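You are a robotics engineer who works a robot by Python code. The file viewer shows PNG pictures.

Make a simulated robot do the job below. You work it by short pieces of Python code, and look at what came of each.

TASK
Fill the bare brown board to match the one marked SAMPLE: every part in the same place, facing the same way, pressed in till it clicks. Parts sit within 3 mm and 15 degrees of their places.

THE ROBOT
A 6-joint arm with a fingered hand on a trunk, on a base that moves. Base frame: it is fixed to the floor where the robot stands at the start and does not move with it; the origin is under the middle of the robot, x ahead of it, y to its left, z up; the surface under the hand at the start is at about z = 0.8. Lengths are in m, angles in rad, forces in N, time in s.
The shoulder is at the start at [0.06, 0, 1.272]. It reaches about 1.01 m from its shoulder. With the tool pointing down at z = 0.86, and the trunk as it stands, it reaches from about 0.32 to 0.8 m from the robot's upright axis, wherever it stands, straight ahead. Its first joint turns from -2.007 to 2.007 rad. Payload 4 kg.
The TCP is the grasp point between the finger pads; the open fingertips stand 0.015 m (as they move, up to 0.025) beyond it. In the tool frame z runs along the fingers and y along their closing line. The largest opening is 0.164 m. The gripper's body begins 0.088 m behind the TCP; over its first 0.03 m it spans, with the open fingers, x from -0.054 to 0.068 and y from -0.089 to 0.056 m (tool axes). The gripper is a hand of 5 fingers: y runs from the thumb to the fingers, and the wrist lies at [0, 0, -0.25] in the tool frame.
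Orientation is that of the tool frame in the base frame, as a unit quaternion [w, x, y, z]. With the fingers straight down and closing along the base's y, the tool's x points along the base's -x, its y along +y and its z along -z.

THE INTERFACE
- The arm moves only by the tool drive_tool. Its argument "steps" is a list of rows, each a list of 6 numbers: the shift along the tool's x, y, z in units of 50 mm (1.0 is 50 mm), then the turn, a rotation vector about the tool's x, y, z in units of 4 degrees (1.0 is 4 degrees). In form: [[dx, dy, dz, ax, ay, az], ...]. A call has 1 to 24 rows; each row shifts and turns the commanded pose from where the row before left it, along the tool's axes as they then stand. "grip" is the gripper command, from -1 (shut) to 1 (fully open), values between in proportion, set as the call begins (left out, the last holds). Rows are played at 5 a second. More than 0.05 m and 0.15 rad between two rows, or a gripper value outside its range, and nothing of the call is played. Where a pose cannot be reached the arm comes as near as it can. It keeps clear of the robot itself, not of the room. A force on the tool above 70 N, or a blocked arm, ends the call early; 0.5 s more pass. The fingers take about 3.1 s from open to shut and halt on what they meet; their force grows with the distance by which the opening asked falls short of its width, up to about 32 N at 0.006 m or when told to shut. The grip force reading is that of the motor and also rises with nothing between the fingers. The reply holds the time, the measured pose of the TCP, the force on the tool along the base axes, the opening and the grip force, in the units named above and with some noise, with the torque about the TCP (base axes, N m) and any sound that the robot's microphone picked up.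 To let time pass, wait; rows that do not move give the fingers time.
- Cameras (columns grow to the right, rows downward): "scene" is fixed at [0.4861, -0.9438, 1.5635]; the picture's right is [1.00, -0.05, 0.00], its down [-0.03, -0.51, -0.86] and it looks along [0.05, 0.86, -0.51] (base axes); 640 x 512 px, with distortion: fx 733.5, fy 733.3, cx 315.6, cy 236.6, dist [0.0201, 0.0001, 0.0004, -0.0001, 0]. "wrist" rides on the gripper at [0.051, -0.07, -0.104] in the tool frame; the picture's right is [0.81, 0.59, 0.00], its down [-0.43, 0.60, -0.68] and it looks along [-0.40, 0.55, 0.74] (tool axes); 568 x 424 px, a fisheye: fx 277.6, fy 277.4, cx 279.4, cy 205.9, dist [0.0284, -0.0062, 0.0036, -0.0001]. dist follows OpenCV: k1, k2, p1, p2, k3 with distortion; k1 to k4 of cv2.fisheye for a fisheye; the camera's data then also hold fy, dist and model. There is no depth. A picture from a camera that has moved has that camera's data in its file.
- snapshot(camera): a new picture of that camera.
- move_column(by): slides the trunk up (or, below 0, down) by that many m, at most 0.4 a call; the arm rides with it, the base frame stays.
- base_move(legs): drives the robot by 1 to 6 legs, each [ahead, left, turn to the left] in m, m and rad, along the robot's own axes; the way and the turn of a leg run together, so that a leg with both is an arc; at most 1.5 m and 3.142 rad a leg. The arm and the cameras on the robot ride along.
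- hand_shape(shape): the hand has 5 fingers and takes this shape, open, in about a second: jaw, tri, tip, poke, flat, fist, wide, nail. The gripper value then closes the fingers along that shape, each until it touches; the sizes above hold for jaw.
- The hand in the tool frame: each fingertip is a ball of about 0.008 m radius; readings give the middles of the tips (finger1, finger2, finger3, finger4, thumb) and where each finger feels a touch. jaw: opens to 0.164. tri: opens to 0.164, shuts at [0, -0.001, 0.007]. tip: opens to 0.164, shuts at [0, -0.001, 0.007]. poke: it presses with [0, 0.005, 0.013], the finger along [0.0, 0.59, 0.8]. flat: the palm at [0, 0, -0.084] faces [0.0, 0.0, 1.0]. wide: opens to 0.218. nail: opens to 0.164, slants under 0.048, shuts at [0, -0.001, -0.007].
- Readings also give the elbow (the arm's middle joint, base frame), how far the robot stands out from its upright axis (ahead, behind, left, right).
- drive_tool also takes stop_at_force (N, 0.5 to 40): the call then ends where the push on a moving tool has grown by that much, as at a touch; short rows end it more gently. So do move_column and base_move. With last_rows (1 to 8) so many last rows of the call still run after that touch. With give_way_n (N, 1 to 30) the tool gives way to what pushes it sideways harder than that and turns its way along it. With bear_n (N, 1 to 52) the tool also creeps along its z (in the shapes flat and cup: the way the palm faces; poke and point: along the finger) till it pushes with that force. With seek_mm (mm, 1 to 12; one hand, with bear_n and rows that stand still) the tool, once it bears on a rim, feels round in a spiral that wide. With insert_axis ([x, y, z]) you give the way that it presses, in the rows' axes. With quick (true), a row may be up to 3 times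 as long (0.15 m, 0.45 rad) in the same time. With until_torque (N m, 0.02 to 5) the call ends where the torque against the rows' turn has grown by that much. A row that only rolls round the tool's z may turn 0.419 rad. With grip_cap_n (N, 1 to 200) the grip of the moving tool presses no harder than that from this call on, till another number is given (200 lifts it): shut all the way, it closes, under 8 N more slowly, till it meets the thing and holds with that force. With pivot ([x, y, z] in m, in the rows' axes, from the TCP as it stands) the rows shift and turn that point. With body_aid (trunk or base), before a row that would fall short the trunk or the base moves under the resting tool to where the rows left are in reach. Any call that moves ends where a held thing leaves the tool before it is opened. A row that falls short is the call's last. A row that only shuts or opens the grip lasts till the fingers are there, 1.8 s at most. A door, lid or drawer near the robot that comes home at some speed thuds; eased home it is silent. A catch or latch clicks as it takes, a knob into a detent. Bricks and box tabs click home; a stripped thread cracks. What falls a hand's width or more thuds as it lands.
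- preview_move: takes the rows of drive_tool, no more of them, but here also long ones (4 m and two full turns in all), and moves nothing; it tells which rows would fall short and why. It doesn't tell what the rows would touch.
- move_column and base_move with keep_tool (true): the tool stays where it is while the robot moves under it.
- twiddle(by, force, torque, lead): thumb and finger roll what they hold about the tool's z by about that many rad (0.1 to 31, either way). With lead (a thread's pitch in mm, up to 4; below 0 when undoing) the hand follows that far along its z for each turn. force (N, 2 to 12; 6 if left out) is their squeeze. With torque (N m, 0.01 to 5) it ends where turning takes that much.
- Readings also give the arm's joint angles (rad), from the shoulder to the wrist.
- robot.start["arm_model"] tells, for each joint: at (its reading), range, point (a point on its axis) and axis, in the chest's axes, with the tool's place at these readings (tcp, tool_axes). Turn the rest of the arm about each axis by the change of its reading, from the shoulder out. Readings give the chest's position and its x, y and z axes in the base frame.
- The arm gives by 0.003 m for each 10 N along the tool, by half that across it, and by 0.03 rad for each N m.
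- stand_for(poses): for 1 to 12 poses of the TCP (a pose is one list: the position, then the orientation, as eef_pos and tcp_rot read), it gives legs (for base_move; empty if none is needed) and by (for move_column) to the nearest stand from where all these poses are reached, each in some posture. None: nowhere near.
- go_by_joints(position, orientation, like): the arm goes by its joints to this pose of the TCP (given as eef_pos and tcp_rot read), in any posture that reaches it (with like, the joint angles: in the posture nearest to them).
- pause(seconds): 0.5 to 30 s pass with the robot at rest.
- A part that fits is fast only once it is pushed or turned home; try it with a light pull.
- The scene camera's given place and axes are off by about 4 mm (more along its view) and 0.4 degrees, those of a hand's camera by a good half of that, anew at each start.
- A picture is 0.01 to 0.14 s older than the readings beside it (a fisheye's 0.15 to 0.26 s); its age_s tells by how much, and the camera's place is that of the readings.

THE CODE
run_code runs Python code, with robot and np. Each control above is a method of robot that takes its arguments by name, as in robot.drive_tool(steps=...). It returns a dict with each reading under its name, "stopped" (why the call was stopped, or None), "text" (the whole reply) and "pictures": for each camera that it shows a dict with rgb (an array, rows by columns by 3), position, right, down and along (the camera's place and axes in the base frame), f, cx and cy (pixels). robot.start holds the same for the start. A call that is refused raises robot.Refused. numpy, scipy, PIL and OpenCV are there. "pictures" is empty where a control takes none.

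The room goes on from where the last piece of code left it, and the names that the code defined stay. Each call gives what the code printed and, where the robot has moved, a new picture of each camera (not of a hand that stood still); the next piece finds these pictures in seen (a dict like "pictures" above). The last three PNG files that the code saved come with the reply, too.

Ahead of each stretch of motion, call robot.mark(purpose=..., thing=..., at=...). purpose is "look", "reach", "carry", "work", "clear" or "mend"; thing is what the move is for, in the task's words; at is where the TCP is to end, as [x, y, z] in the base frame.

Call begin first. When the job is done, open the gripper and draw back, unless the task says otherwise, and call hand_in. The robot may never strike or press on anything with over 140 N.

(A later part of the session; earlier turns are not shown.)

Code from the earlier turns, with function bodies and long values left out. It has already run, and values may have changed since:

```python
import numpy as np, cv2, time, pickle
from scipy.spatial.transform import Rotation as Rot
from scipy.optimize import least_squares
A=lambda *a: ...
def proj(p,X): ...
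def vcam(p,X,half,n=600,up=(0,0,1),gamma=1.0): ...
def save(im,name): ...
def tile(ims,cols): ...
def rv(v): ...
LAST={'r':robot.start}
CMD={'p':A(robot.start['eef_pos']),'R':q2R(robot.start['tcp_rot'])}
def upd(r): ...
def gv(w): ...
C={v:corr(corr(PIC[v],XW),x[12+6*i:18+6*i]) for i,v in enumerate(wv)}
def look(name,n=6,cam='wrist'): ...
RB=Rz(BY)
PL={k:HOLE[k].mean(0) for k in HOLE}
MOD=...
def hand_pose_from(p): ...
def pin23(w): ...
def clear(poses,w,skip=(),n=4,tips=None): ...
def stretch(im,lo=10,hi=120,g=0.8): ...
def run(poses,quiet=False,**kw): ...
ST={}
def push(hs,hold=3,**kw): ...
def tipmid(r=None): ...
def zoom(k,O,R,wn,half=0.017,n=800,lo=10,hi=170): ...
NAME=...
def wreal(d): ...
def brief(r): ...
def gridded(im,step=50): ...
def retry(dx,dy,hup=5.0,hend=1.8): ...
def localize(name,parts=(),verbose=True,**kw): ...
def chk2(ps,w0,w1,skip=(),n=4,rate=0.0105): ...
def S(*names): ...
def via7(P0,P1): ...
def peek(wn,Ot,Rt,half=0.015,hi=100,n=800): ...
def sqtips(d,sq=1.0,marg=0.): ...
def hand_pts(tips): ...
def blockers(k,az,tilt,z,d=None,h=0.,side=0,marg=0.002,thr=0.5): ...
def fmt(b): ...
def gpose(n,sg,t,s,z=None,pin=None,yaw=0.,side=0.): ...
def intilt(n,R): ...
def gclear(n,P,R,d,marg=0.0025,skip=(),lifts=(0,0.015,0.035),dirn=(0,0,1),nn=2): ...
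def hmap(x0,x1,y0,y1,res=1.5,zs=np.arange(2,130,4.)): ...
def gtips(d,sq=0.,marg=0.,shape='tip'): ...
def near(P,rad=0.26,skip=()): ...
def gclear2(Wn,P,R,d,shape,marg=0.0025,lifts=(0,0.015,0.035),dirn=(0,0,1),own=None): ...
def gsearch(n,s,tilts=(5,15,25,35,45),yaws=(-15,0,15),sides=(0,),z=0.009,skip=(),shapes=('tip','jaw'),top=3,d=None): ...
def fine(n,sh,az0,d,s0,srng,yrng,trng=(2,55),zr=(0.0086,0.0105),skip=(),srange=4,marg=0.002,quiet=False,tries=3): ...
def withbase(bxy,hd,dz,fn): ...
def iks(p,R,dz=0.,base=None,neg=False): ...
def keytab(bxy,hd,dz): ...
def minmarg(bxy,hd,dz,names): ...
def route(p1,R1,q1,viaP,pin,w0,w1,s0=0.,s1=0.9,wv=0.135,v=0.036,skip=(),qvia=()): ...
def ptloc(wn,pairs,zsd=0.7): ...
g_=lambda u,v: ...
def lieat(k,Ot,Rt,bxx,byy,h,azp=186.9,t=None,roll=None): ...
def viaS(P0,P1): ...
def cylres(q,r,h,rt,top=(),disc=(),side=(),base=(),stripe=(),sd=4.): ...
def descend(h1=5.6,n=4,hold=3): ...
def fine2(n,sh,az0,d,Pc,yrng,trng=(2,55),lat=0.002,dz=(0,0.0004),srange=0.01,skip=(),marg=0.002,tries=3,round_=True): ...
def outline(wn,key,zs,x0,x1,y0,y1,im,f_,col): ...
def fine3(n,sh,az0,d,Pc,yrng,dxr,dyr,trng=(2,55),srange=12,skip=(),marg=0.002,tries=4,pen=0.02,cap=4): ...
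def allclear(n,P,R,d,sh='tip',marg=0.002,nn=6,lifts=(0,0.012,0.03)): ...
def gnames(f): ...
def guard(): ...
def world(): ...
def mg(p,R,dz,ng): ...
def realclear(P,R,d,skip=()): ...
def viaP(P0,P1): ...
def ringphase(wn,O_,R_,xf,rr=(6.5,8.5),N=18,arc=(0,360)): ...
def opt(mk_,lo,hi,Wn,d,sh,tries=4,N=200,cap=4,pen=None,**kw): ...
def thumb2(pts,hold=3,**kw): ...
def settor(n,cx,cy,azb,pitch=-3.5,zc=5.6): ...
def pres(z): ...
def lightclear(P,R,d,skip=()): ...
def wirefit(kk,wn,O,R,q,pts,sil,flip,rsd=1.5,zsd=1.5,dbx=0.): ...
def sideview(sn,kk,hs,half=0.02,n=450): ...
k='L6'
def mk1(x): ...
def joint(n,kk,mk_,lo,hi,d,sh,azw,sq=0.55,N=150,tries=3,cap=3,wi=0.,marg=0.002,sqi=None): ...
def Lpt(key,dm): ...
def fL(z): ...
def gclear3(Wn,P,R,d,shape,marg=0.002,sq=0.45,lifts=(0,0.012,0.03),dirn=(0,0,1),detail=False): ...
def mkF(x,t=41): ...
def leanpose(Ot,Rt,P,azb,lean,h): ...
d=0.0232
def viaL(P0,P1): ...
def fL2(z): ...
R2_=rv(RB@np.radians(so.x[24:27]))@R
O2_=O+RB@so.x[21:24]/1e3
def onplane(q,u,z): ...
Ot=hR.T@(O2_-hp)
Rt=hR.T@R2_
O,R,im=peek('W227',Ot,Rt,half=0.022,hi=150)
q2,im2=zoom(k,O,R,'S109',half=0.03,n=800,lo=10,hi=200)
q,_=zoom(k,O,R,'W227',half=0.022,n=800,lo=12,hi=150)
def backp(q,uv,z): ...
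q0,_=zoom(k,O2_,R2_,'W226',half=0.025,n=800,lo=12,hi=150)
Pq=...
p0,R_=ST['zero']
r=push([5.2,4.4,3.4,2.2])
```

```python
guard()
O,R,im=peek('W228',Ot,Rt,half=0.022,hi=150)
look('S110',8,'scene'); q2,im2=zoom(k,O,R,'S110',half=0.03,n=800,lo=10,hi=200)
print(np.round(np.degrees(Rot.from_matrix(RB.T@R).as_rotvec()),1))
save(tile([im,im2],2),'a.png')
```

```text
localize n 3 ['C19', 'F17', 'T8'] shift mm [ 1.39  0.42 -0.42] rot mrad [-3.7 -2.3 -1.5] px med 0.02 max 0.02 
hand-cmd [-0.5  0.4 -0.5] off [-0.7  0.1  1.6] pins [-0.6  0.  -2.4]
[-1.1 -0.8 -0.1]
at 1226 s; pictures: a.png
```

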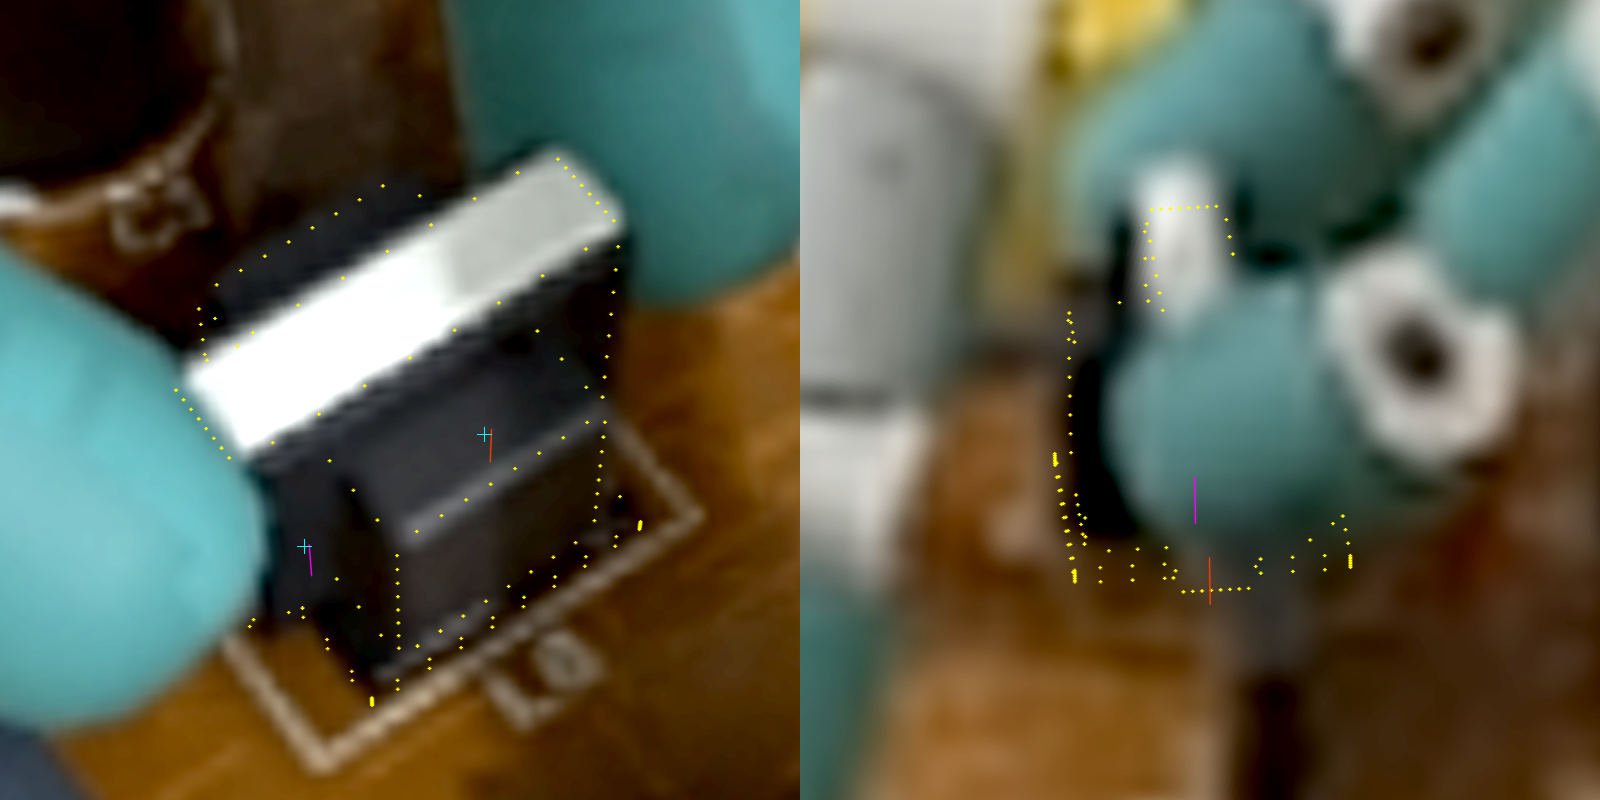

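```python
guard()
q,_=zoom(k,O,R,'W228',half=0.022,n=800,lo=12,hi=150)
Pq=backp(q,[(322,768),(700,515),(228,648),(615,418)],PL[k][2]); print('silk',np.round((Pq-PL[k])@RB*1e3,2).tolist())
print('cam',np.round((A(q['position'])-PL[k])@RB*1e3,1))
for h0 in (2.0,3.0,4.0):
    out=[]
    for u_,h in (((560,148),19.9),((627,215),19.9),((243,455),19.9),((188,372),19.9),((407,548),15),((606,422),15),((372,690),0.6),((637,517),0.6)):
        Pq=backp(q,[u_],PL[k][2]+(h+h0)/1e3); out.append(np.round((Pq[0]-PL[k])@RB*1e3,2)[:2])
    out=np.array(out); print(h0,'core c',out[:4].mean(0).round(2),'len',(out[2:4,1].mean()-out[:2,1].mean()).round(2),'bob',out[4:6].mean(0).round(2),'fl',out[6:].mean(0).round(2), 'fl len',(out[6,1]-out[7,1]).round(2))
qq=vcam(C['W228'],PL[k]+RB@A(-0.005,0,0.004),0.018,1200); save(stretch(qq['rgb'],5,90,0.7),'a.png')
```

```text
silk [[-12.01, 13.61, 0.0], [-11.7, -13.43, 0.0], [-2.84, 13.71, 0.0], [-3.6, -13.46, 0.0]]
cam [-68.4  48.8 147.7]
2.0 core c [-1.04 -0.15] len 24.38 bob [-10.98   0.68] fl [-10.74  -0.01] fl len 18.64
3.0 core c [-1.58  0.24] len 24.19 bob [-11.42   1.06] fl [-11.14   0.33] fl len 18.51
4.0 core c [-2.11  0.64] len 23.99 bob [-11.86   1.42] fl [-11.53   0.66] fl len 18.39
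at 1226 s; pictures: a.png
```

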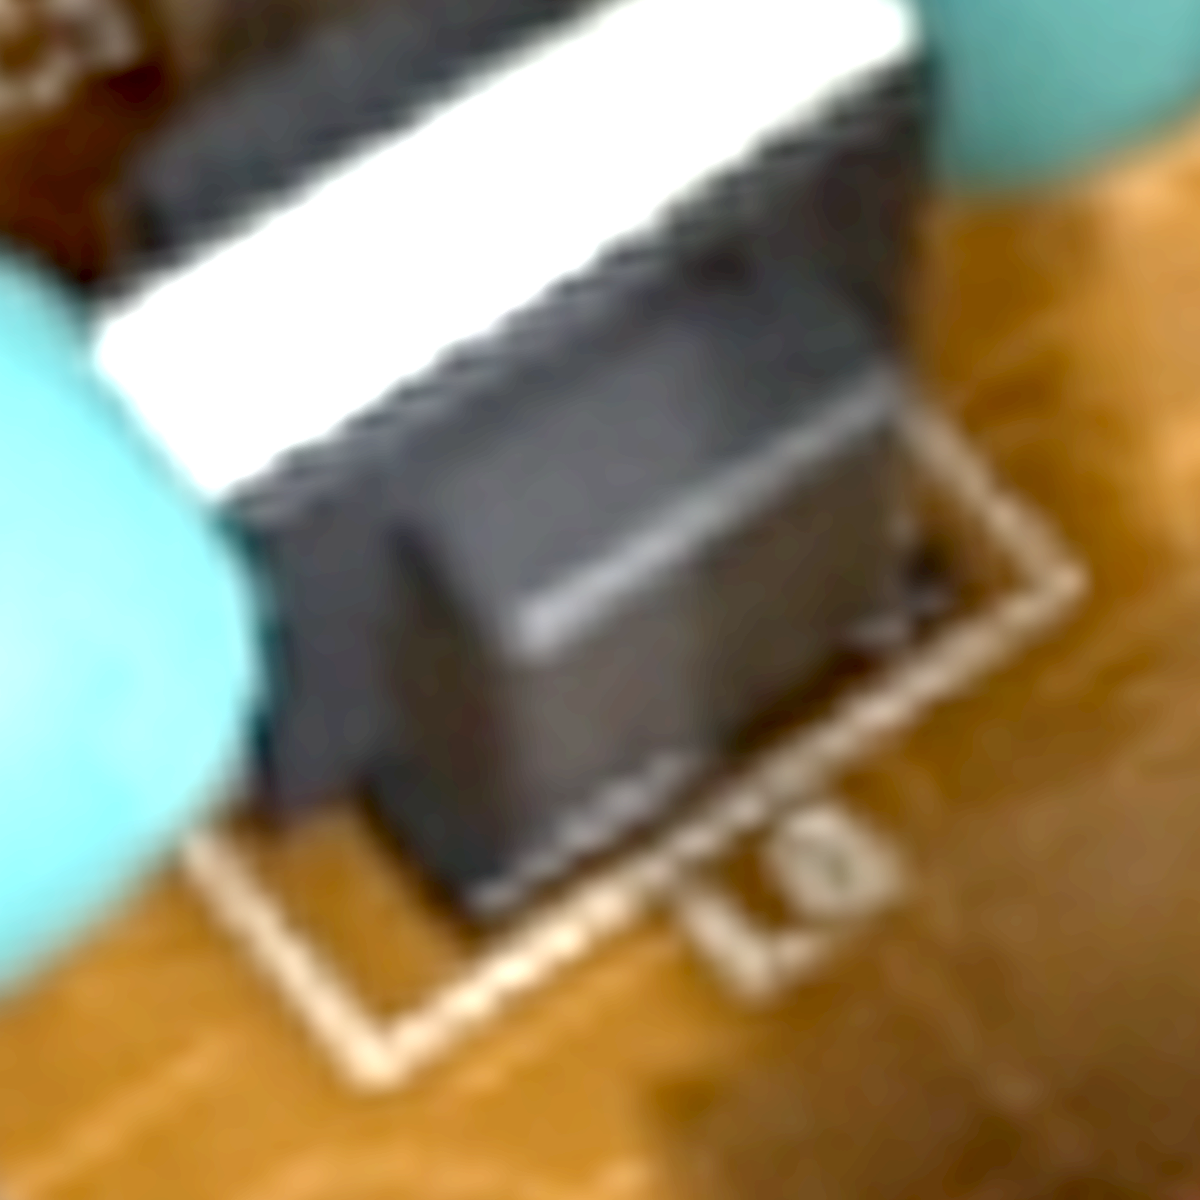

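```python
guard()
ims=[]
for sn,h0s in (('S108',(10.7,)),('S109',(4.9,)),('S110',(2.0,4.0))):
    q=vcam(C[sn],PL[k]+RB@A(-0.02,0,0.02),0.075,900); im=stretch(q['rgb'],5,230,0.8).copy()
    for kk in ('C11','J16','C1','C2','D7'):
        for g_ in MOD[kk]['g']:
            if g_[0]=='b':
                P_=A([(g_[1],g_[3],g_[6]),(g_[2],g_[3],g_[6]),(g_[2],g_[4],g_[6]),(g_[1],g_[4],g_[6])])/1e3@RB.T+PL[kk]
                cv2.polylines(im,[proj(q,P_).astype(np.int32)],True,(0,255,255),1)
    for h0 in h0s:
        off=A(2.0,-0.6,0) if sn=='S108' else A(-0.5,0.2,0)
        P_=(A([(-3,-12.25,19.9),(3,-12.25,19.9),(3,12.25,19.9),(-3,12.25,19.9)])+off+A(0,0,h0))/1e3@RB.T+PL[k]
        cv2.polylines(im,[proj(q,P_).astype(np.int32)],True,(255,0,255),1)
    ims.append(im)
save(tile(ims[1:],2),'a.png'); print(MOD['C11'],MOD['J16'],MOD['C1'])
```

```text
{'g': [('b', -5.2, 5.2, -12.75, 12.75, 0, 18.3)], 'pitch': np.float64(21.026034805006994)} {'g': [('b', -6.15, 6.15, -8.45, 8.45, 0, 15.5)], 'pitch': np.float64(7.6)} {'g': [('c', 10.3, 0, 33.300000000000004), ('c', 7.3, 33.290000000000006, 34.2), ('b', -4.738, 4.738, 7.107, 10.506, 0.5, 34.2)], 'pitch': np.float64(9.895321577890597)}
at 1226 s; pictures: a.png
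```

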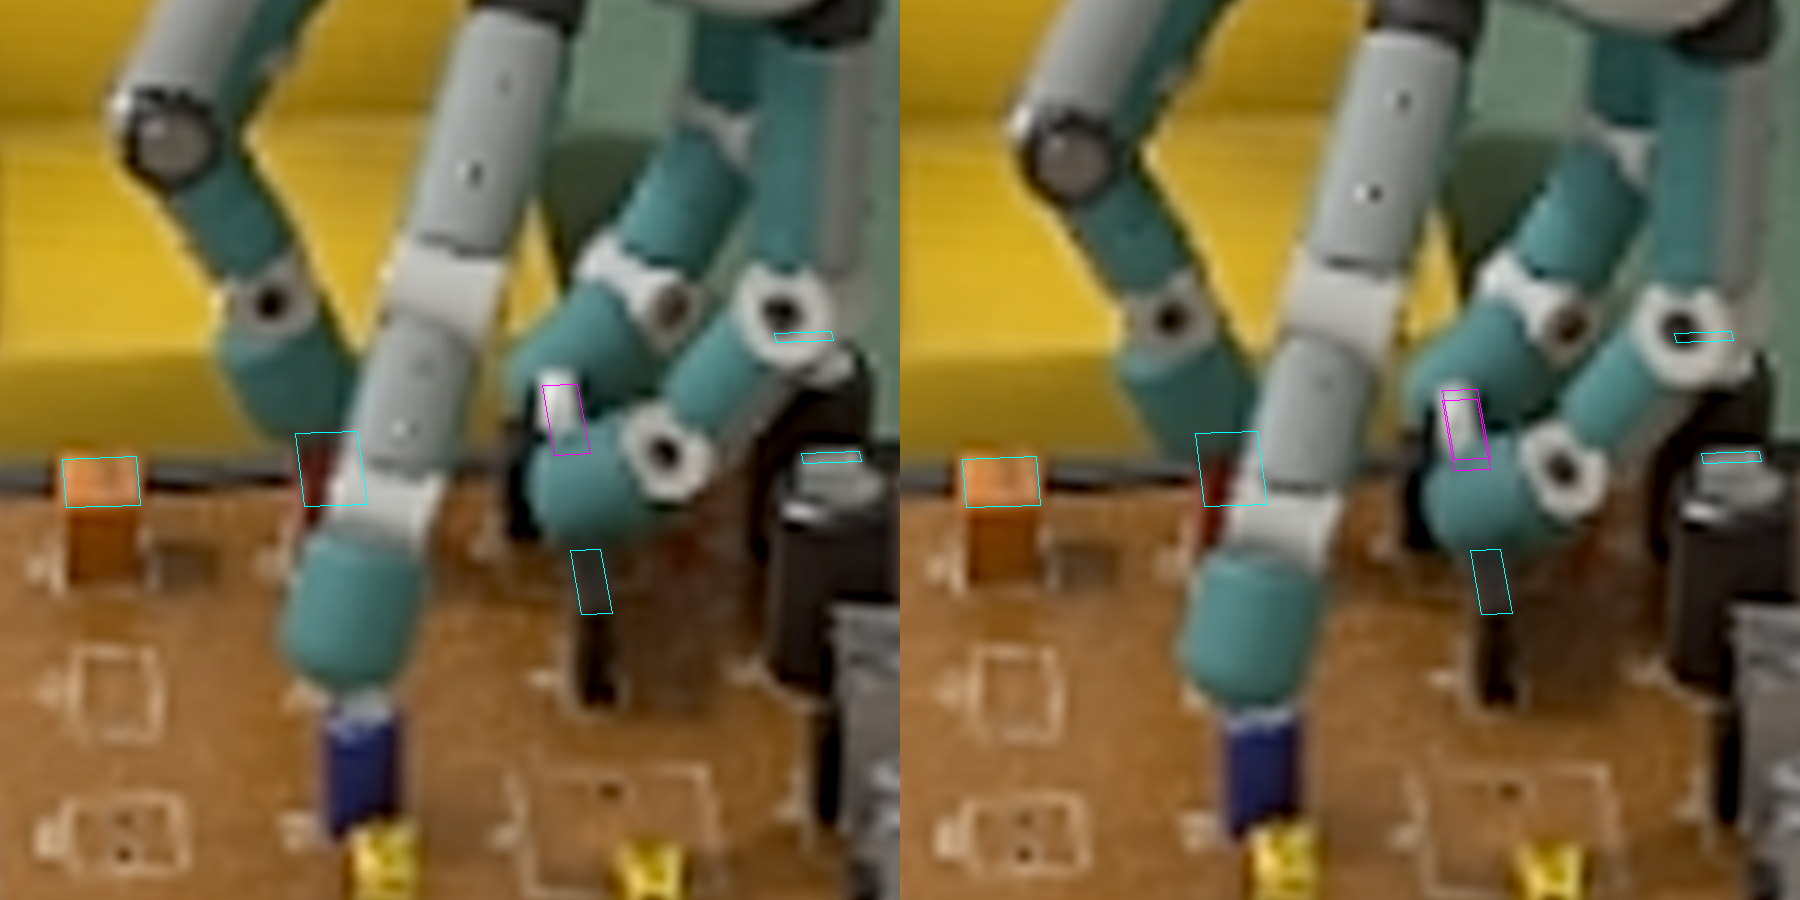

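```python
guard()
p0,R_=ST['zero']; ST['zero']=(p0-A(0,0,0.00105),R_)
r=retry(0.45,-0.65,hup=5.2,hend=2.2); print(r['mean force'],r.get('heard'))
```

```text
restored ['g_']
t 1227.7 p [0.4219 0.3477 0.8738] err [-1.  -1.5  0.2] rot [-0.3 -0.   0.1] F [0.1, 0.26, 0.07] w 0.0381 gf 4.2   {2: [12.0, 20.0, 7.0], 3: [-11.3, 19.8, 6.0]}
[0.1, 0.26, 0.07] None
at 1228 s; pictures: scene, wrist
```

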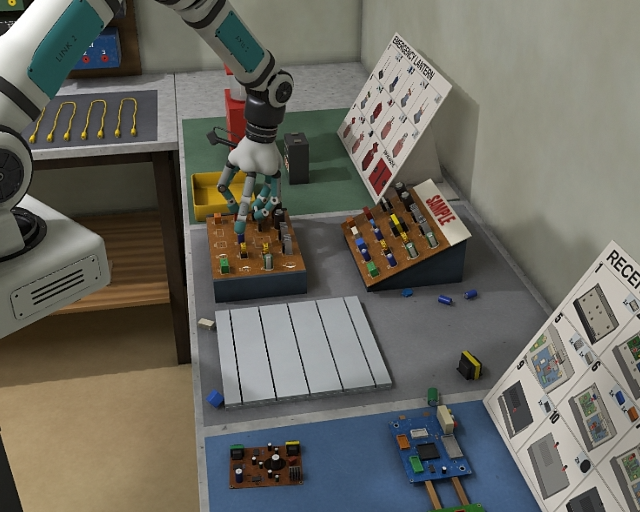

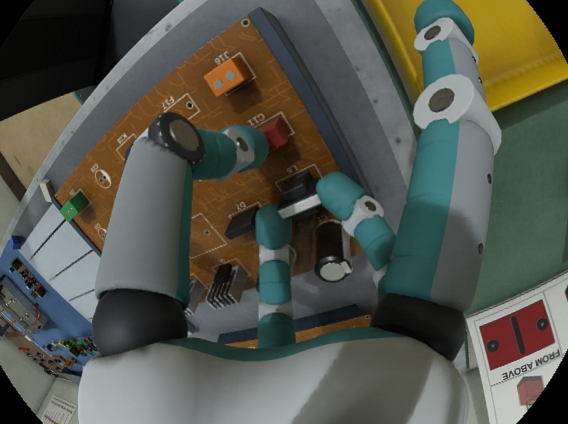

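```python
guard()
robot.mark(purpose='work',thing=NAME[k],at=list(ST['zero'][0]))
r=push([1.0,-0.2,-1.2,-2.2],grip_cap_n=5.2); print(r['mean force'],r.get('heard'),r.get('touch'))
```

```text
t 1229.7 p [0.4213 0.3482 0.8714] err [-1.6 -1.   2.2] rot [-0.2  0.3  0. ] F [-0.29, 0.33, 6.98] w 0.0382 gf 5.2   {2: [11.7, 19.8, 5.8], 3: [-11.9, 18.8, 5.8], 5: [1.9, -21.9, 13.4]}
[-0.29, 0.33, 6.98] None [None, [0.0117, 0.0198, 0.0058], [-0.0119, 0.0188, 0.0058], None, [0.0019, -0.0219, 0.0134]]
at 1230 s; pictures: scene, wrist
```

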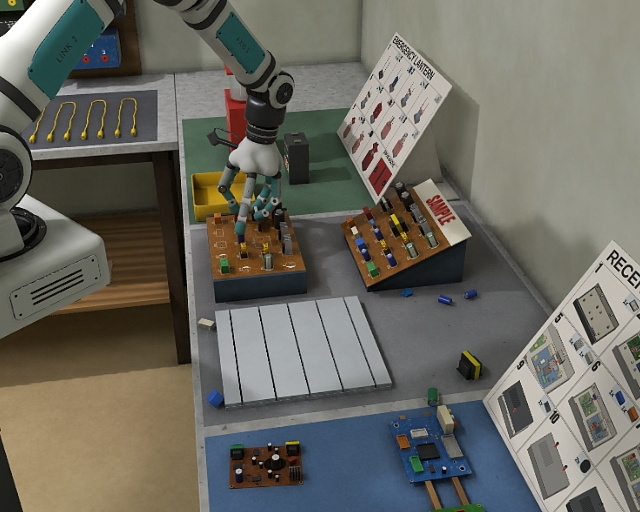

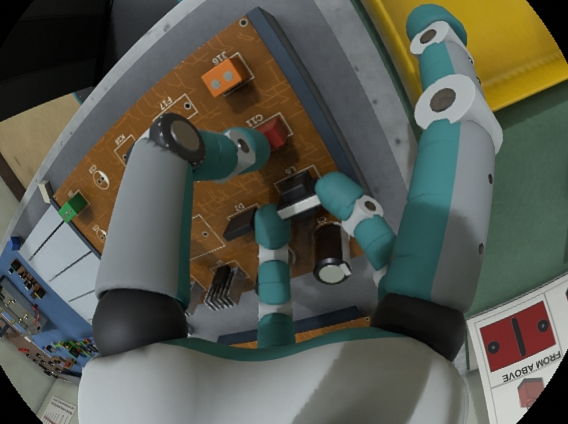

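```python
guard()
O,R,im=peek('W229',Ot,Rt,half=0.022,hi=150)
T_=A(LAST['r']['fingertips']); hp,hR=hand_pose_from(C['W229'])
print('hand z axis',np.round(RB.T@hR[:,2],3),'tips',np.round(((hp+T_@hR.T)-PL[k])@RB*1e3,1).tolist(), 'C11',np.round((PL['C11']-PL[k])@RB*1e3,1))
pin_=tipmid(); P_=hp+hR@pin_
for dt in (0,-2,-4,-6,-8):
    Rn=rv(RB@A(0,-np.radians(dt),0))@hR
    print(dt,np.round(RB.T@Rn[:,2],3),clear([(P_-Rn@pin_-A(0,0,0.002),Rn)],0.03,skip=('L6',),n=4,tips=T_))
save(im,'a.png')
```

```text
localize n 3 ['C19', 'F17', 'T8'] shift mm [ 2.01  0.6  -0.82] rot mrad [-4.5 -3.5 -1.7] px med 0.02 max 0.02 pre [-2.   0.7 -1.3]
hand-cmd [0.2 0.4 2.1] off [ 0.3 -0.5 -1.4] pins [ 0.4 -0.6 -5.4]
hand z axis [-0.217 -0.029 -0.976] tips [[-55.5, 88.5, 29.1], [-1.4, 17.4, 16.3], [-1.1, -18.5, 16.4], [-42.5, -95.8, 31.4], [-41.4, -3.2, 27.7]] C11 [-39.9  -2.1   0. ]
0 [-0.217 -0.029 -0.976] [(-1.3, 'bC11', 'th.n', 0), (1.0, 'bC13', 'f4.0', 0), (1.1, 'bC2', 'f3.1', 0), (3.6, 'bD7', 'f3.0', 0)]
-2 [-0.251 -0.029 -0.968] [(-0.2, 'bC2', 'f3.1', 0), (0.1, 'bC11', 'th.n', 0), (2.3, 'bC13', 'f4.0', 0), (3.6, 'bD7', 'f3.0', 0)]
-4 [-0.285 -0.029 -0.958] [(-1.4, 'bC2', 'f3.1', 0), (1.6, 'bC11', 'th.n', 0), (3.6, 'bC13', 'f4.0', 0), (3.6, 'bD7', 'f3.0', 0)]
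-6 [-0.318 -0.029 -0.948] [(-2.6, 'bC2', 'f3.1', 0), (3.0, 'bC11', 'th.n', 0), (3.6, 'bD7', 'f3.0', 0), (4.9, 'bC13', 'f4.0', 0)]
-8 [-0.351 -0.029 -0.936] [(-3.7, 'bC2', 'f3.1', 0), (3.6, 'bD7', 'f3.0', 0), (4.4, 'bC11', 'th.n', 0), (5.4, 'board', 'f2.n', 0)]
at 1233 s; pictures: a.png
```

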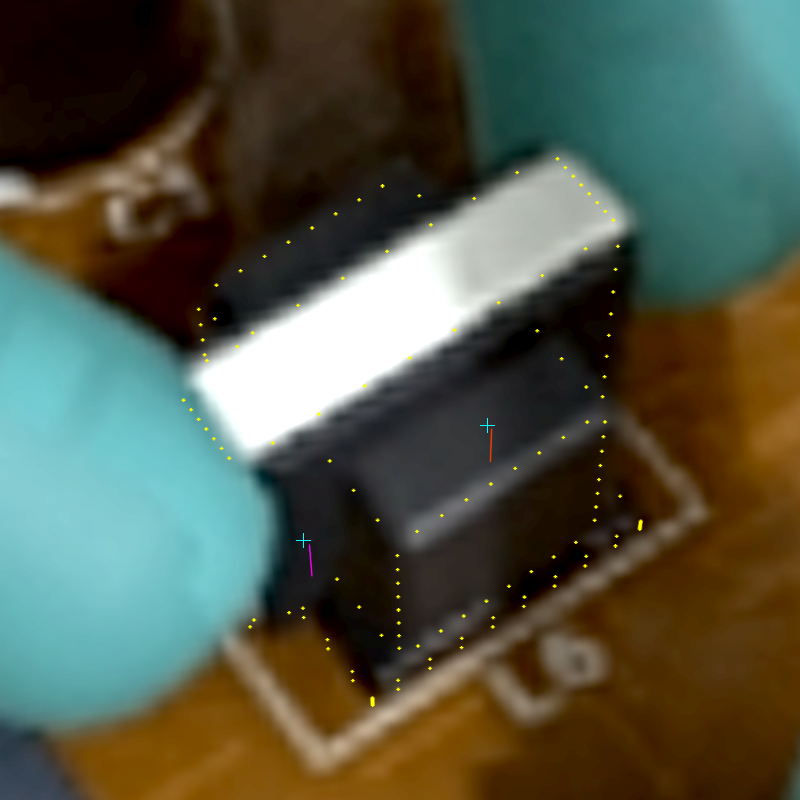

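```python
guard()
import types
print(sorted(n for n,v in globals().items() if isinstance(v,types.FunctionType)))
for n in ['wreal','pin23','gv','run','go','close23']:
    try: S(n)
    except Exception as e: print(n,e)
for w_ in (0.010,0.014,0.018,0.022,0.03): print(w_,np.round(pin23(w_)*1e3,1))
print(d,wreal(d+0.004))
```

```text
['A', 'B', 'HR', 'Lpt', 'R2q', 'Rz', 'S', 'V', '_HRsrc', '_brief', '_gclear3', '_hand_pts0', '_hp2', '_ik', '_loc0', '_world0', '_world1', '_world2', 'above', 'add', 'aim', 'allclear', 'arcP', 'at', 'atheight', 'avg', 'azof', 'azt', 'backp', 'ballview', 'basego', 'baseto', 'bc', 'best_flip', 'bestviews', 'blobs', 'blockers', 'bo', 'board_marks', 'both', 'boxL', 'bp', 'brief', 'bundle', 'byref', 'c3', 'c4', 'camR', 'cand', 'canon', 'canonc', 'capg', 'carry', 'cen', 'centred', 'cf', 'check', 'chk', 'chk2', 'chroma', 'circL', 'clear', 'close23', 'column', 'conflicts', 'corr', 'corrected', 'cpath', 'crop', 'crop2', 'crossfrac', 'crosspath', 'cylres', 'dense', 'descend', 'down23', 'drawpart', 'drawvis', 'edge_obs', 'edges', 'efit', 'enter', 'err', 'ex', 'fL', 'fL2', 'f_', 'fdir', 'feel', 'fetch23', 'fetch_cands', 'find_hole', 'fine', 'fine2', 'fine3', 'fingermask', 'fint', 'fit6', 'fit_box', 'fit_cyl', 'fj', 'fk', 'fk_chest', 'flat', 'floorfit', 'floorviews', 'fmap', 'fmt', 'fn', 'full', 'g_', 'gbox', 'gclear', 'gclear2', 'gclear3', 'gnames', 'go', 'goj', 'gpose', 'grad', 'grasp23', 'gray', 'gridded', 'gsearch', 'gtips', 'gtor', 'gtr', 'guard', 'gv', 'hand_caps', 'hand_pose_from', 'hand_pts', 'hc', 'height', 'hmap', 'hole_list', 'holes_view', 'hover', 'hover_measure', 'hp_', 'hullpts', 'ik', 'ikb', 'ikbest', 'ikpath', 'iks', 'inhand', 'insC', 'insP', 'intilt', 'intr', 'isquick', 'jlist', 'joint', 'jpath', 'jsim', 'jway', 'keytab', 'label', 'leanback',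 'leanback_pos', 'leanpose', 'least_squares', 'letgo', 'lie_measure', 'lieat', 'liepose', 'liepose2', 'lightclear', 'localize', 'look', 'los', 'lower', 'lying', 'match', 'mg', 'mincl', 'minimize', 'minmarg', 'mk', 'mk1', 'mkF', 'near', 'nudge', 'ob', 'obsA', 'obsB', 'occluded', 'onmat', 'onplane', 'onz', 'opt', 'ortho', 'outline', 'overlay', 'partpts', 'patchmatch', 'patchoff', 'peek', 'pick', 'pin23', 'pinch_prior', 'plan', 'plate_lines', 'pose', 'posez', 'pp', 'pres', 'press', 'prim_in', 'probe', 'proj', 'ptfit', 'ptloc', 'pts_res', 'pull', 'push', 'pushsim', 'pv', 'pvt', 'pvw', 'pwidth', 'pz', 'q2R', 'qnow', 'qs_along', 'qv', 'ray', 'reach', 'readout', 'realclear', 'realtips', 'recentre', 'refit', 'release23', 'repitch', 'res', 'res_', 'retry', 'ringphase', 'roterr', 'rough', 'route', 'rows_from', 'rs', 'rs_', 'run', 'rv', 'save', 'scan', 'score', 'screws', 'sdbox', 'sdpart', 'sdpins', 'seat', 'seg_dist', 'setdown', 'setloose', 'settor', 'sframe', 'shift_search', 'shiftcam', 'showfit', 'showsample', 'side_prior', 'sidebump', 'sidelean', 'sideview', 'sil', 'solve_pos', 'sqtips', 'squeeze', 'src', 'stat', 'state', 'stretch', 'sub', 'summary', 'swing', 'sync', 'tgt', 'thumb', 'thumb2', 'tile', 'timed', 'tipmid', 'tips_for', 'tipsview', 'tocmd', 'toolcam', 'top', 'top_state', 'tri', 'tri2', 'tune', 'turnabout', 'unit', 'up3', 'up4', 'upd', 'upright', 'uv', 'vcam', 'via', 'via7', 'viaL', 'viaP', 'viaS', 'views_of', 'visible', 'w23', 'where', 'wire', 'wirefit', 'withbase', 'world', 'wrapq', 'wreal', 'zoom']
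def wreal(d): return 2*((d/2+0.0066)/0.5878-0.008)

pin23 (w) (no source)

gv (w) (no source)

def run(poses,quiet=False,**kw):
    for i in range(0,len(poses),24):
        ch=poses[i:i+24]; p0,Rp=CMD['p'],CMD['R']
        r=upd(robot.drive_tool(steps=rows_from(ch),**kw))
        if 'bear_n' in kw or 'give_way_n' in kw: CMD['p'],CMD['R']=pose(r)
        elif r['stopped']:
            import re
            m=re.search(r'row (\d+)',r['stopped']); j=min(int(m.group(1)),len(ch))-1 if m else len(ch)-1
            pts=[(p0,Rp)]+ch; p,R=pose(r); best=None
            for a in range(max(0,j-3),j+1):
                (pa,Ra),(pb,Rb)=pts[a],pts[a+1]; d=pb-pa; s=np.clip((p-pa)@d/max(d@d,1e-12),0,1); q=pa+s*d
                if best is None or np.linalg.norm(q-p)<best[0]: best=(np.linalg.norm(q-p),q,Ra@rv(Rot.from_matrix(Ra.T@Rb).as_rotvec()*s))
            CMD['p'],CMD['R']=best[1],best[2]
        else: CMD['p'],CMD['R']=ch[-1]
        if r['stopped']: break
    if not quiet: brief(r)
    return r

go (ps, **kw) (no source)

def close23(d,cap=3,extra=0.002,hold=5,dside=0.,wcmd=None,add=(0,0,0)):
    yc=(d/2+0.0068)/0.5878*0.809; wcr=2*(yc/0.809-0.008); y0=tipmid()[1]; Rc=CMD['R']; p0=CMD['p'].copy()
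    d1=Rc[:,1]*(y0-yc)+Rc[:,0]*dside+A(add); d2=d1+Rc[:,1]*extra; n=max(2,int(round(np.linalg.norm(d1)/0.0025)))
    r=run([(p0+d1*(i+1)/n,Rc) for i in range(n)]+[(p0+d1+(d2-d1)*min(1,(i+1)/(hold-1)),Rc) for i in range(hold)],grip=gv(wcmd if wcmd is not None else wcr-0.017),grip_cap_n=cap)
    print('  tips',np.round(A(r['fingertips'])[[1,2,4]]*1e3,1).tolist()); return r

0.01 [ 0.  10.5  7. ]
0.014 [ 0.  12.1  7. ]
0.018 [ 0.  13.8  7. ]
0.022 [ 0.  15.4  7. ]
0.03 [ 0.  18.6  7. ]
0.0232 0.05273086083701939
at 1233 s; pictures: none, as the robot has not moved
```

```python
guard()
wo=wreal(d+0.0035); Rc=CMD['R']; hoff=A(0.0002,0.0004,0.0); p0=CMD['p']+A(0,0,0.0022)
d1=-Rc[:,1]*(pin23(wo)[1]-tipmid()[1]); print(np.round(RB.T@d1*1e3,1))
ps=[(p0+d1*s+A(0,0,h),Rc) for s,h in ((0.2,0.0005),(0.55,0.001),(0.9,0.002),(1,0.006),(1,0.0125))]
print(chk2([(p+hoff,R_) for p,R_ in ps],0.044,wo,skip=('L6',),n=5))
wp=0.015
def presspose(h): return (PL[k]+A(0,0,h/1e3)-Rc@pin23(wp)-hoff,Rc)
for h in (32,29.5,26): print(h,clear([presspose(h)],wp,skip=('L6',),n=3))
print(np.round(RB.T@(ps[-1][0]+Rc@pin23(wo)-PL[k])*1e3,1),np.round(RB.T@(presspose(32)[0]-ps[-1][0])*1e3,1))
```

```text
[-7.8 -0.5  1.7]
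[(0.1, 'bC2', 'f3.1', 0), (2.6, 'bD7', 'f3.0', 2), (5.9, 'board', 'f2.n', 0), (6.0, 'bC11', 'th.0', 0), (11.3, 'bJ16', 'th.0', 2)]
32 [(12.0, 'bC1', 'f3.1', 0), (12.3, 'bC11', 'th.n', 0), (14.8, 'bC2', 'f3.1', 0)]
29.5 [(10.1, 'bC11', 'th.n', 0), (10.8, 'bC1', 'f3.1', 0), (13.1, 'bC2', 'f3.1', 0)]
26 [(7.3, 'bC11', 'th.n', 0), (9.4, 'bC1', 'f3.1', 0), (10.6, 'bC2', 'f3.1', 0)]
[-1.6 -0.6 28.3] [15.9  1.2  0.4]
at 1233 s; pictures: none, as the robot has not moved
```

```python
guard()
robot.mark(purpose='work',thing=NAME[k],at=list(presspose(26)[0]))
ps=[(p0+d1*s+A(0,0,h),Rc) for s,h in ((0.2,0.0005),(0.55,0.001),(0.9,0.0015),(1,0.003),(1,0.009),(1,0.016))]
r=run(ps,grip=gv(wo))
pa=ps[-1][0]; pb=presspose(32)[0]
r=run([(pa+(pb-pa)*u,Rc) for u in (0.2,0.5,0.8,1,1)],grip=gv(wp))
look('W230',6); localize('W230',[(k,PL[k]+A(0,0,0.0016),RB)]); hp,hR=hand_pose_from(C['W230'])
print('tips',np.round(((hp+A(r['fingertips'])@hR.T)-PL[k])@RB*1e3,1).tolist())
q,im=zoom(k,PL[k]+A(0,0,0.0016),RB,'W230',half=0.028,n=800,lo=12,hi=150); save(im,'a.png')
```

```text
t 1235.1 p [0.4129 0.3468 0.8889] err [-2.4 -0.9 -0.2] rot [-0.3 -0.1  0. ] F [0.2, -0.1, 1.1] w 0.0509 gf 0.1   
t 1236.6 p [0.4306 0.3488 0.8865] err [-0.3 -2.   0.5] rot [-0.3 -0.1  0. ] F [0.5, -0.5, 0.1] w 0.0269 gf 5.2   
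localize n 5 ['C19', 'F17', 'K18'] shift mm [-0.18  0.55  0.01] rot mrad [-0.3  0.1 -1.4] px med 0.04 max 0.07 
tips [[-49.9, 97.1, 48.7], [0.3, 10.8, 33.5], [3.5, -10.8, 35.3], [-36.0, -105.0, 51.1], [-27.5, -2.2, 40.9]]
at 1238 s; pictures: scene, wrist, a.png
```

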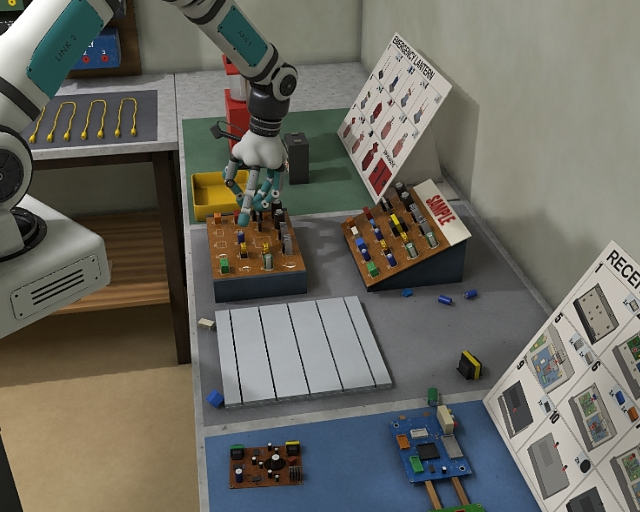

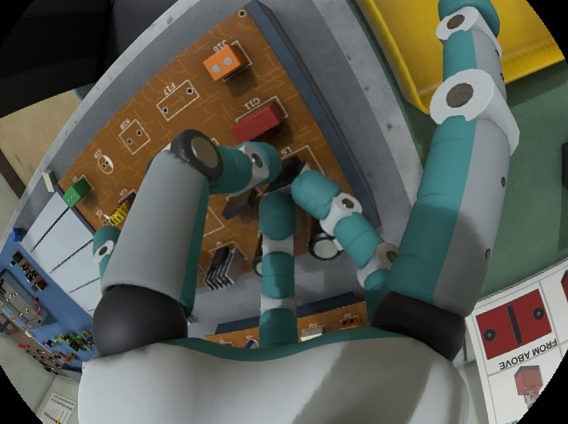

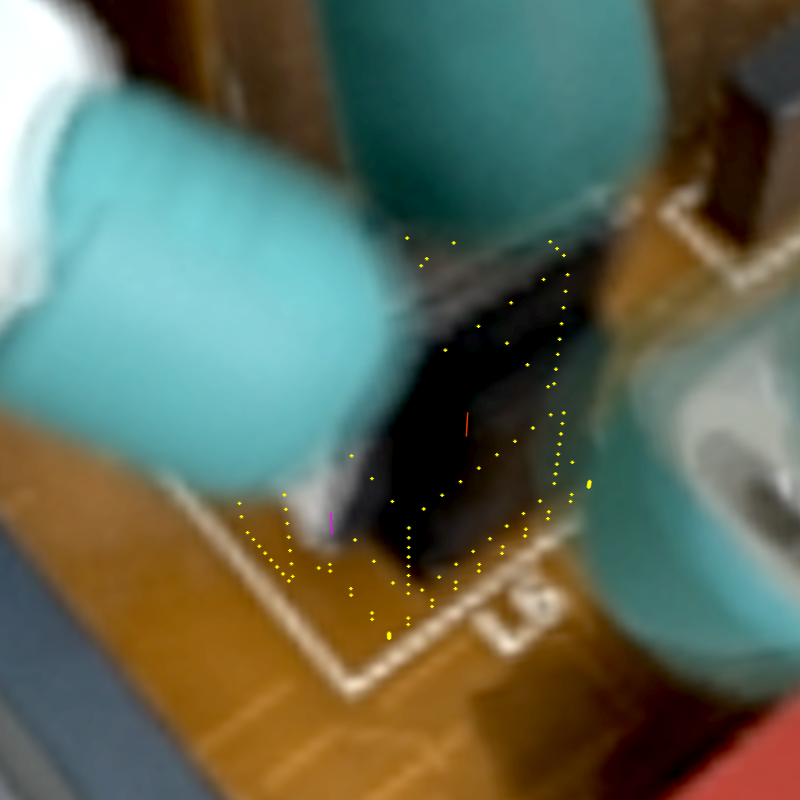

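```python
guard()
print(r['text'][:900])
look('W231',8); look('S111',8,'scene'); localize('W231',[(k,PL[k]+A(0,0,0.0016),RB)])
q,im=zoom(k,PL[k]+A(0,0,0.0016),RB,'W231',half=0.028,n=800,lo=8,hi=130)
q2,im2=zoom(k,PL[k]+A(0,0,0.0016),RB,'S111',half=0.035,n=800,lo=8,hi=200)
save(tile([q['rgb'],q2['rgb']],2),'a.png')
```

```text
t: 1236.6
eef_pos: [0.4306, 0.3488, 0.8865]
tcp_rot: [-0.065, 0.633, 0.766, -0.087]
wrist_force: [0.5, -0.5, 0.1]
moment: [-0.05, 0.01, -0.02]
width: 0.0269
grasp_force: 5.2
shape: tip
fingertips: [[0.1002, -0.0326, -0.0011], [0.0107, 0.0137, 0.0053], [-0.0111, 0.015, 0.0034], [-0.1024, -0.0333, -0.0011], [-0.0004, -0.0158, 0.0044]]
joint angles: [-0.091, 0.808, 0.0, 1.571, 0.161, 0.944, 0.579]
elbow: [0.2842, 0.1244, 1.3961]
joints allow a turn about the tool's z of: [2.443, -3.491]
trunk travel left (down, up): [-0.708, 0.282]
robot x, y, heading: [0.0627, -0.1355, 0.787]
stands out: [0.699, 0.337, 0.308, 0.308]
chest position: [0.0619, -0.1347, 1.1801]
chest axes: [[0.707, 0.7072, -0.002], [-0.7072, 0.707, -0.0011], [0.0006, 0.0022, 1.0]]
localize n 5 ['C19', 'F17', 'K18'] shift mm [-0.16  0.52  0.22] rot mrad [ 0.1  0.8 -1.1] px med 0.02 max 0.07
at 1238 s; pictures: a.png
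```

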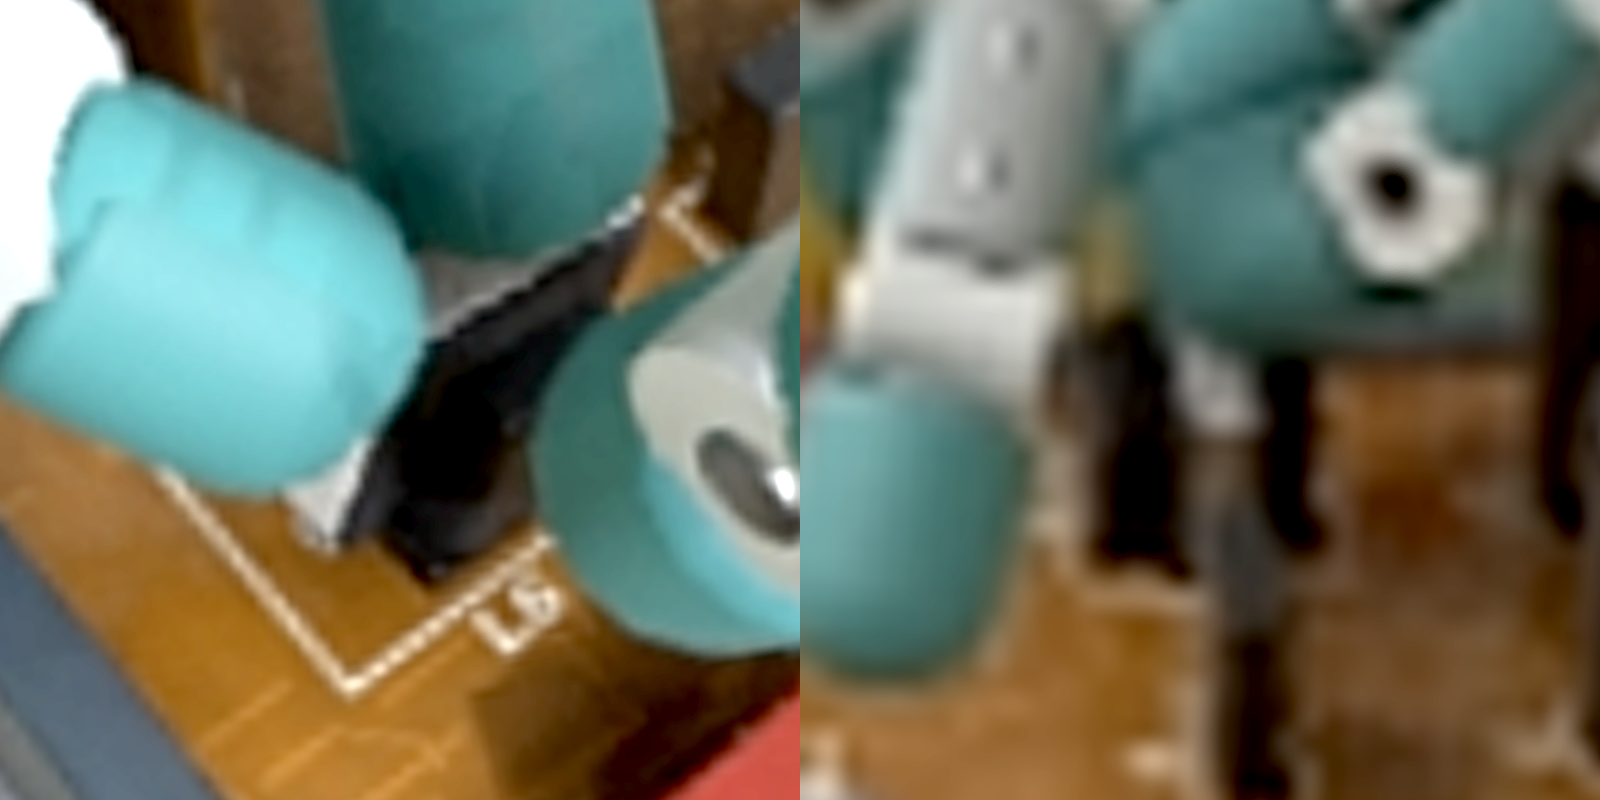

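```python
guard()
r=upd(robot.pause(seconds=0.5)); brief(r); print(r.get('touch'),r['fingertips'])
look('W232',8); localize('W232',[(k,PL[k]+A(0,0,0.0016),RB)])
q=vcam(C['W232'],PL[k]+RB@A(0,-0.003,0.012),0.024,1200); im=stretch(q['rgb'],5,100,0.7); QQ=q
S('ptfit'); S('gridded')
save(gridded(im) if 'gridded' in globals() else im,'a.png')
```

```text
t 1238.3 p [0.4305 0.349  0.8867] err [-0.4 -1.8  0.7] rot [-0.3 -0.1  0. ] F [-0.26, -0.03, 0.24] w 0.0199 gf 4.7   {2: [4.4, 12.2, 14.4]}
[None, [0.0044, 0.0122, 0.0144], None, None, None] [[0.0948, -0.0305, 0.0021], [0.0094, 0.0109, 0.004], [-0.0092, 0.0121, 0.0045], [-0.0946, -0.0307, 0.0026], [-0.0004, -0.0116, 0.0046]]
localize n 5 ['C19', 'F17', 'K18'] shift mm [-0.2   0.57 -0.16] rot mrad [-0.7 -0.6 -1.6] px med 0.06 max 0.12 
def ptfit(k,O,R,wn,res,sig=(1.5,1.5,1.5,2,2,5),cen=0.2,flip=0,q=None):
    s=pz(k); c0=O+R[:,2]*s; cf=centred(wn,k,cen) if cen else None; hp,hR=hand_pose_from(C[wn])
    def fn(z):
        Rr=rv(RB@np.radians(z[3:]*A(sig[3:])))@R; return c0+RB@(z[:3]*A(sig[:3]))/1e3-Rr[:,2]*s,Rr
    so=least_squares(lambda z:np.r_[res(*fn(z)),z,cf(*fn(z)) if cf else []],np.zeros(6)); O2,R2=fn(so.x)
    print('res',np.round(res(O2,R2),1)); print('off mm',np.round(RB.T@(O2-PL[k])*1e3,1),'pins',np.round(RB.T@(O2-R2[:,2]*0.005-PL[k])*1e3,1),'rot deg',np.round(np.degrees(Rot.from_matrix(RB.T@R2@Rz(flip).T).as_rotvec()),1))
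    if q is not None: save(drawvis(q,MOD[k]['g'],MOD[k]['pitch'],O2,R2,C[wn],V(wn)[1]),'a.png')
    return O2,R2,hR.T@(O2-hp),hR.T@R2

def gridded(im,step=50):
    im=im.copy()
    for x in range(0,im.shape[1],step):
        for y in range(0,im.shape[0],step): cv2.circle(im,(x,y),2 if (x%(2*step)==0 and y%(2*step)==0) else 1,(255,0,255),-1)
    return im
at 1238 s; pictures: scene, wrist, a.png
```

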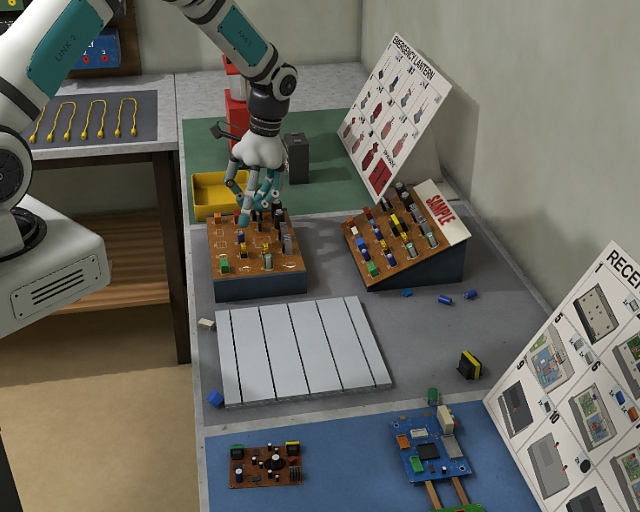

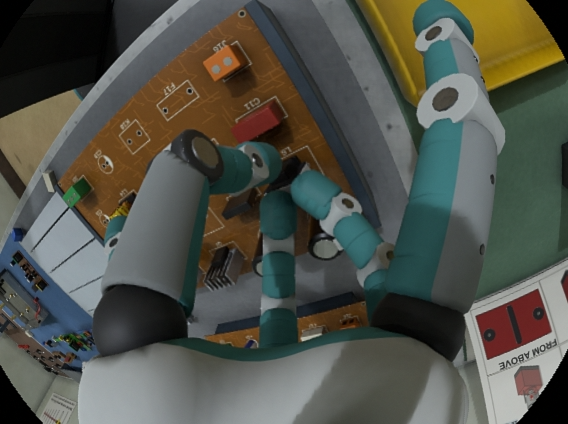

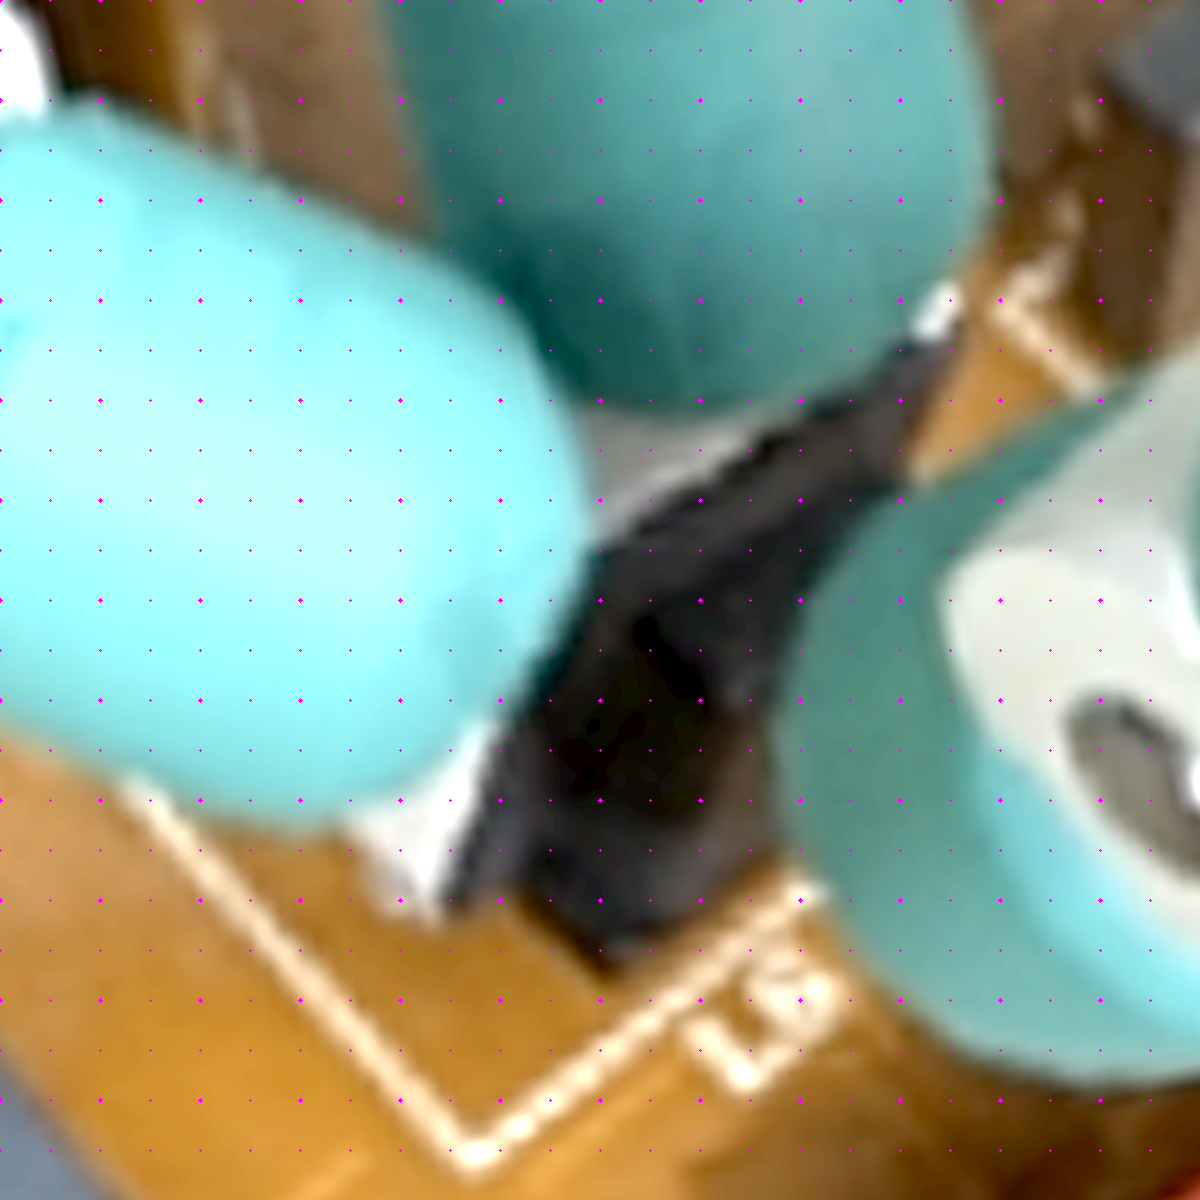

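```python
guard()
def l6fit(q,pts,lines,x0=(0,-3,3,10,0,0),ex=None):
    def fn(x): return PL[k]+RB@A(x[:3])/1e3, RB@rv(np.radians(x[3:6]))
    def rs(x):
        O_,R_=fn(x); o=[]
        for P_,u_ in pts: o+=list((proj(q,(O_+R_@A(P_)/1e3)[None])[0]-A(u_))/6)
        for (P1,P2),us in lines:
            a_,b_=proj(q,O_+A([P1,P2])/1e3@R_.T); n_=A(-(b_-a_)[1],(b_-a_)[0]); n_/=np.linalg.norm(n_)
            o+=[(A(u_)-a_)@n_/6 for u_ in us]
        o+=list((x-A(x0))/A(5,8,5,30,10,10))
        if ex: o+=list(ex(O_,R_))
        return np.array(o)
    so=least_squares(rs,np.array(x0,float)); print('x',np.round(so.x,1),'res',np.round(so.fun,1)); return fn(so.x)
hp,hR=hand_pose_from(C['W232']); tch=hp+hR@A(0.0044,0.0122,0.0144); print('touch',np.round(RB.T@(tch-PL[k])*1e3,1))
pts=[((-3,12.25,0.3),(440,918)),((-10.35,9.4,0),(607,975)),((-3,-12.25,19.9),(962,308))]
lines=[(((-3,12.25,19.9),(-3,-12.25,19.9)),[(600,545),(740,455),(920,342)]),(((-3,12.25,0),(-3,12.25,19.9)),[(500,725)]),(((-3,-12.25,0),(-3,-12.25,19.9)),[(912,470)]),(((-10.35,9.4,0),(10.35,9.4,0)),[(515,900)])]
O,R=l6fit(QQ,pts,lines,ex=lambda O_,R_:[((R_.T@(tch-O_))[2]*1e3-19.9)/0.7])
for s_ in (-1,1): print('pin tip',np.round(RB.T@(O+R@A(0,s_*6.5,-4)/1e3-PL[k])*1e3,1),'core corner',np.round(RB.T@(O+R@A(0,s_*12.25,0)/1e3-PL[k])*1e3,1))
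q,im=zoom(k,O,R,'W232',half=0.024,n=800,lo=8,hi=110); q2,im2=zoom(k,O,R,'S111',half=0.035,n=800,lo=8,hi=200); save(tile([im,im2],2),'a.png')
```

```text
touch [-2.7  4.2 24.8]
x [-0.3 -2.7  2.2 16.9  1.5  3. ] res [ 0.2 -2.7  1.6  2.7  0.1  1.2  0.  -0.2  0.   1.2  1.3 -0.6 -0.1  0.  -0.2  0.2  0.2  0.3 -0.4]
pin tip [-0.1 -7.8 -3.6] core corner [  0.3 -14.4  -1.4]
pin tip [-0.7  4.6  0.2] core corner [-0.9  9.   5.7]
at 1238 s; pictures: a.png
```

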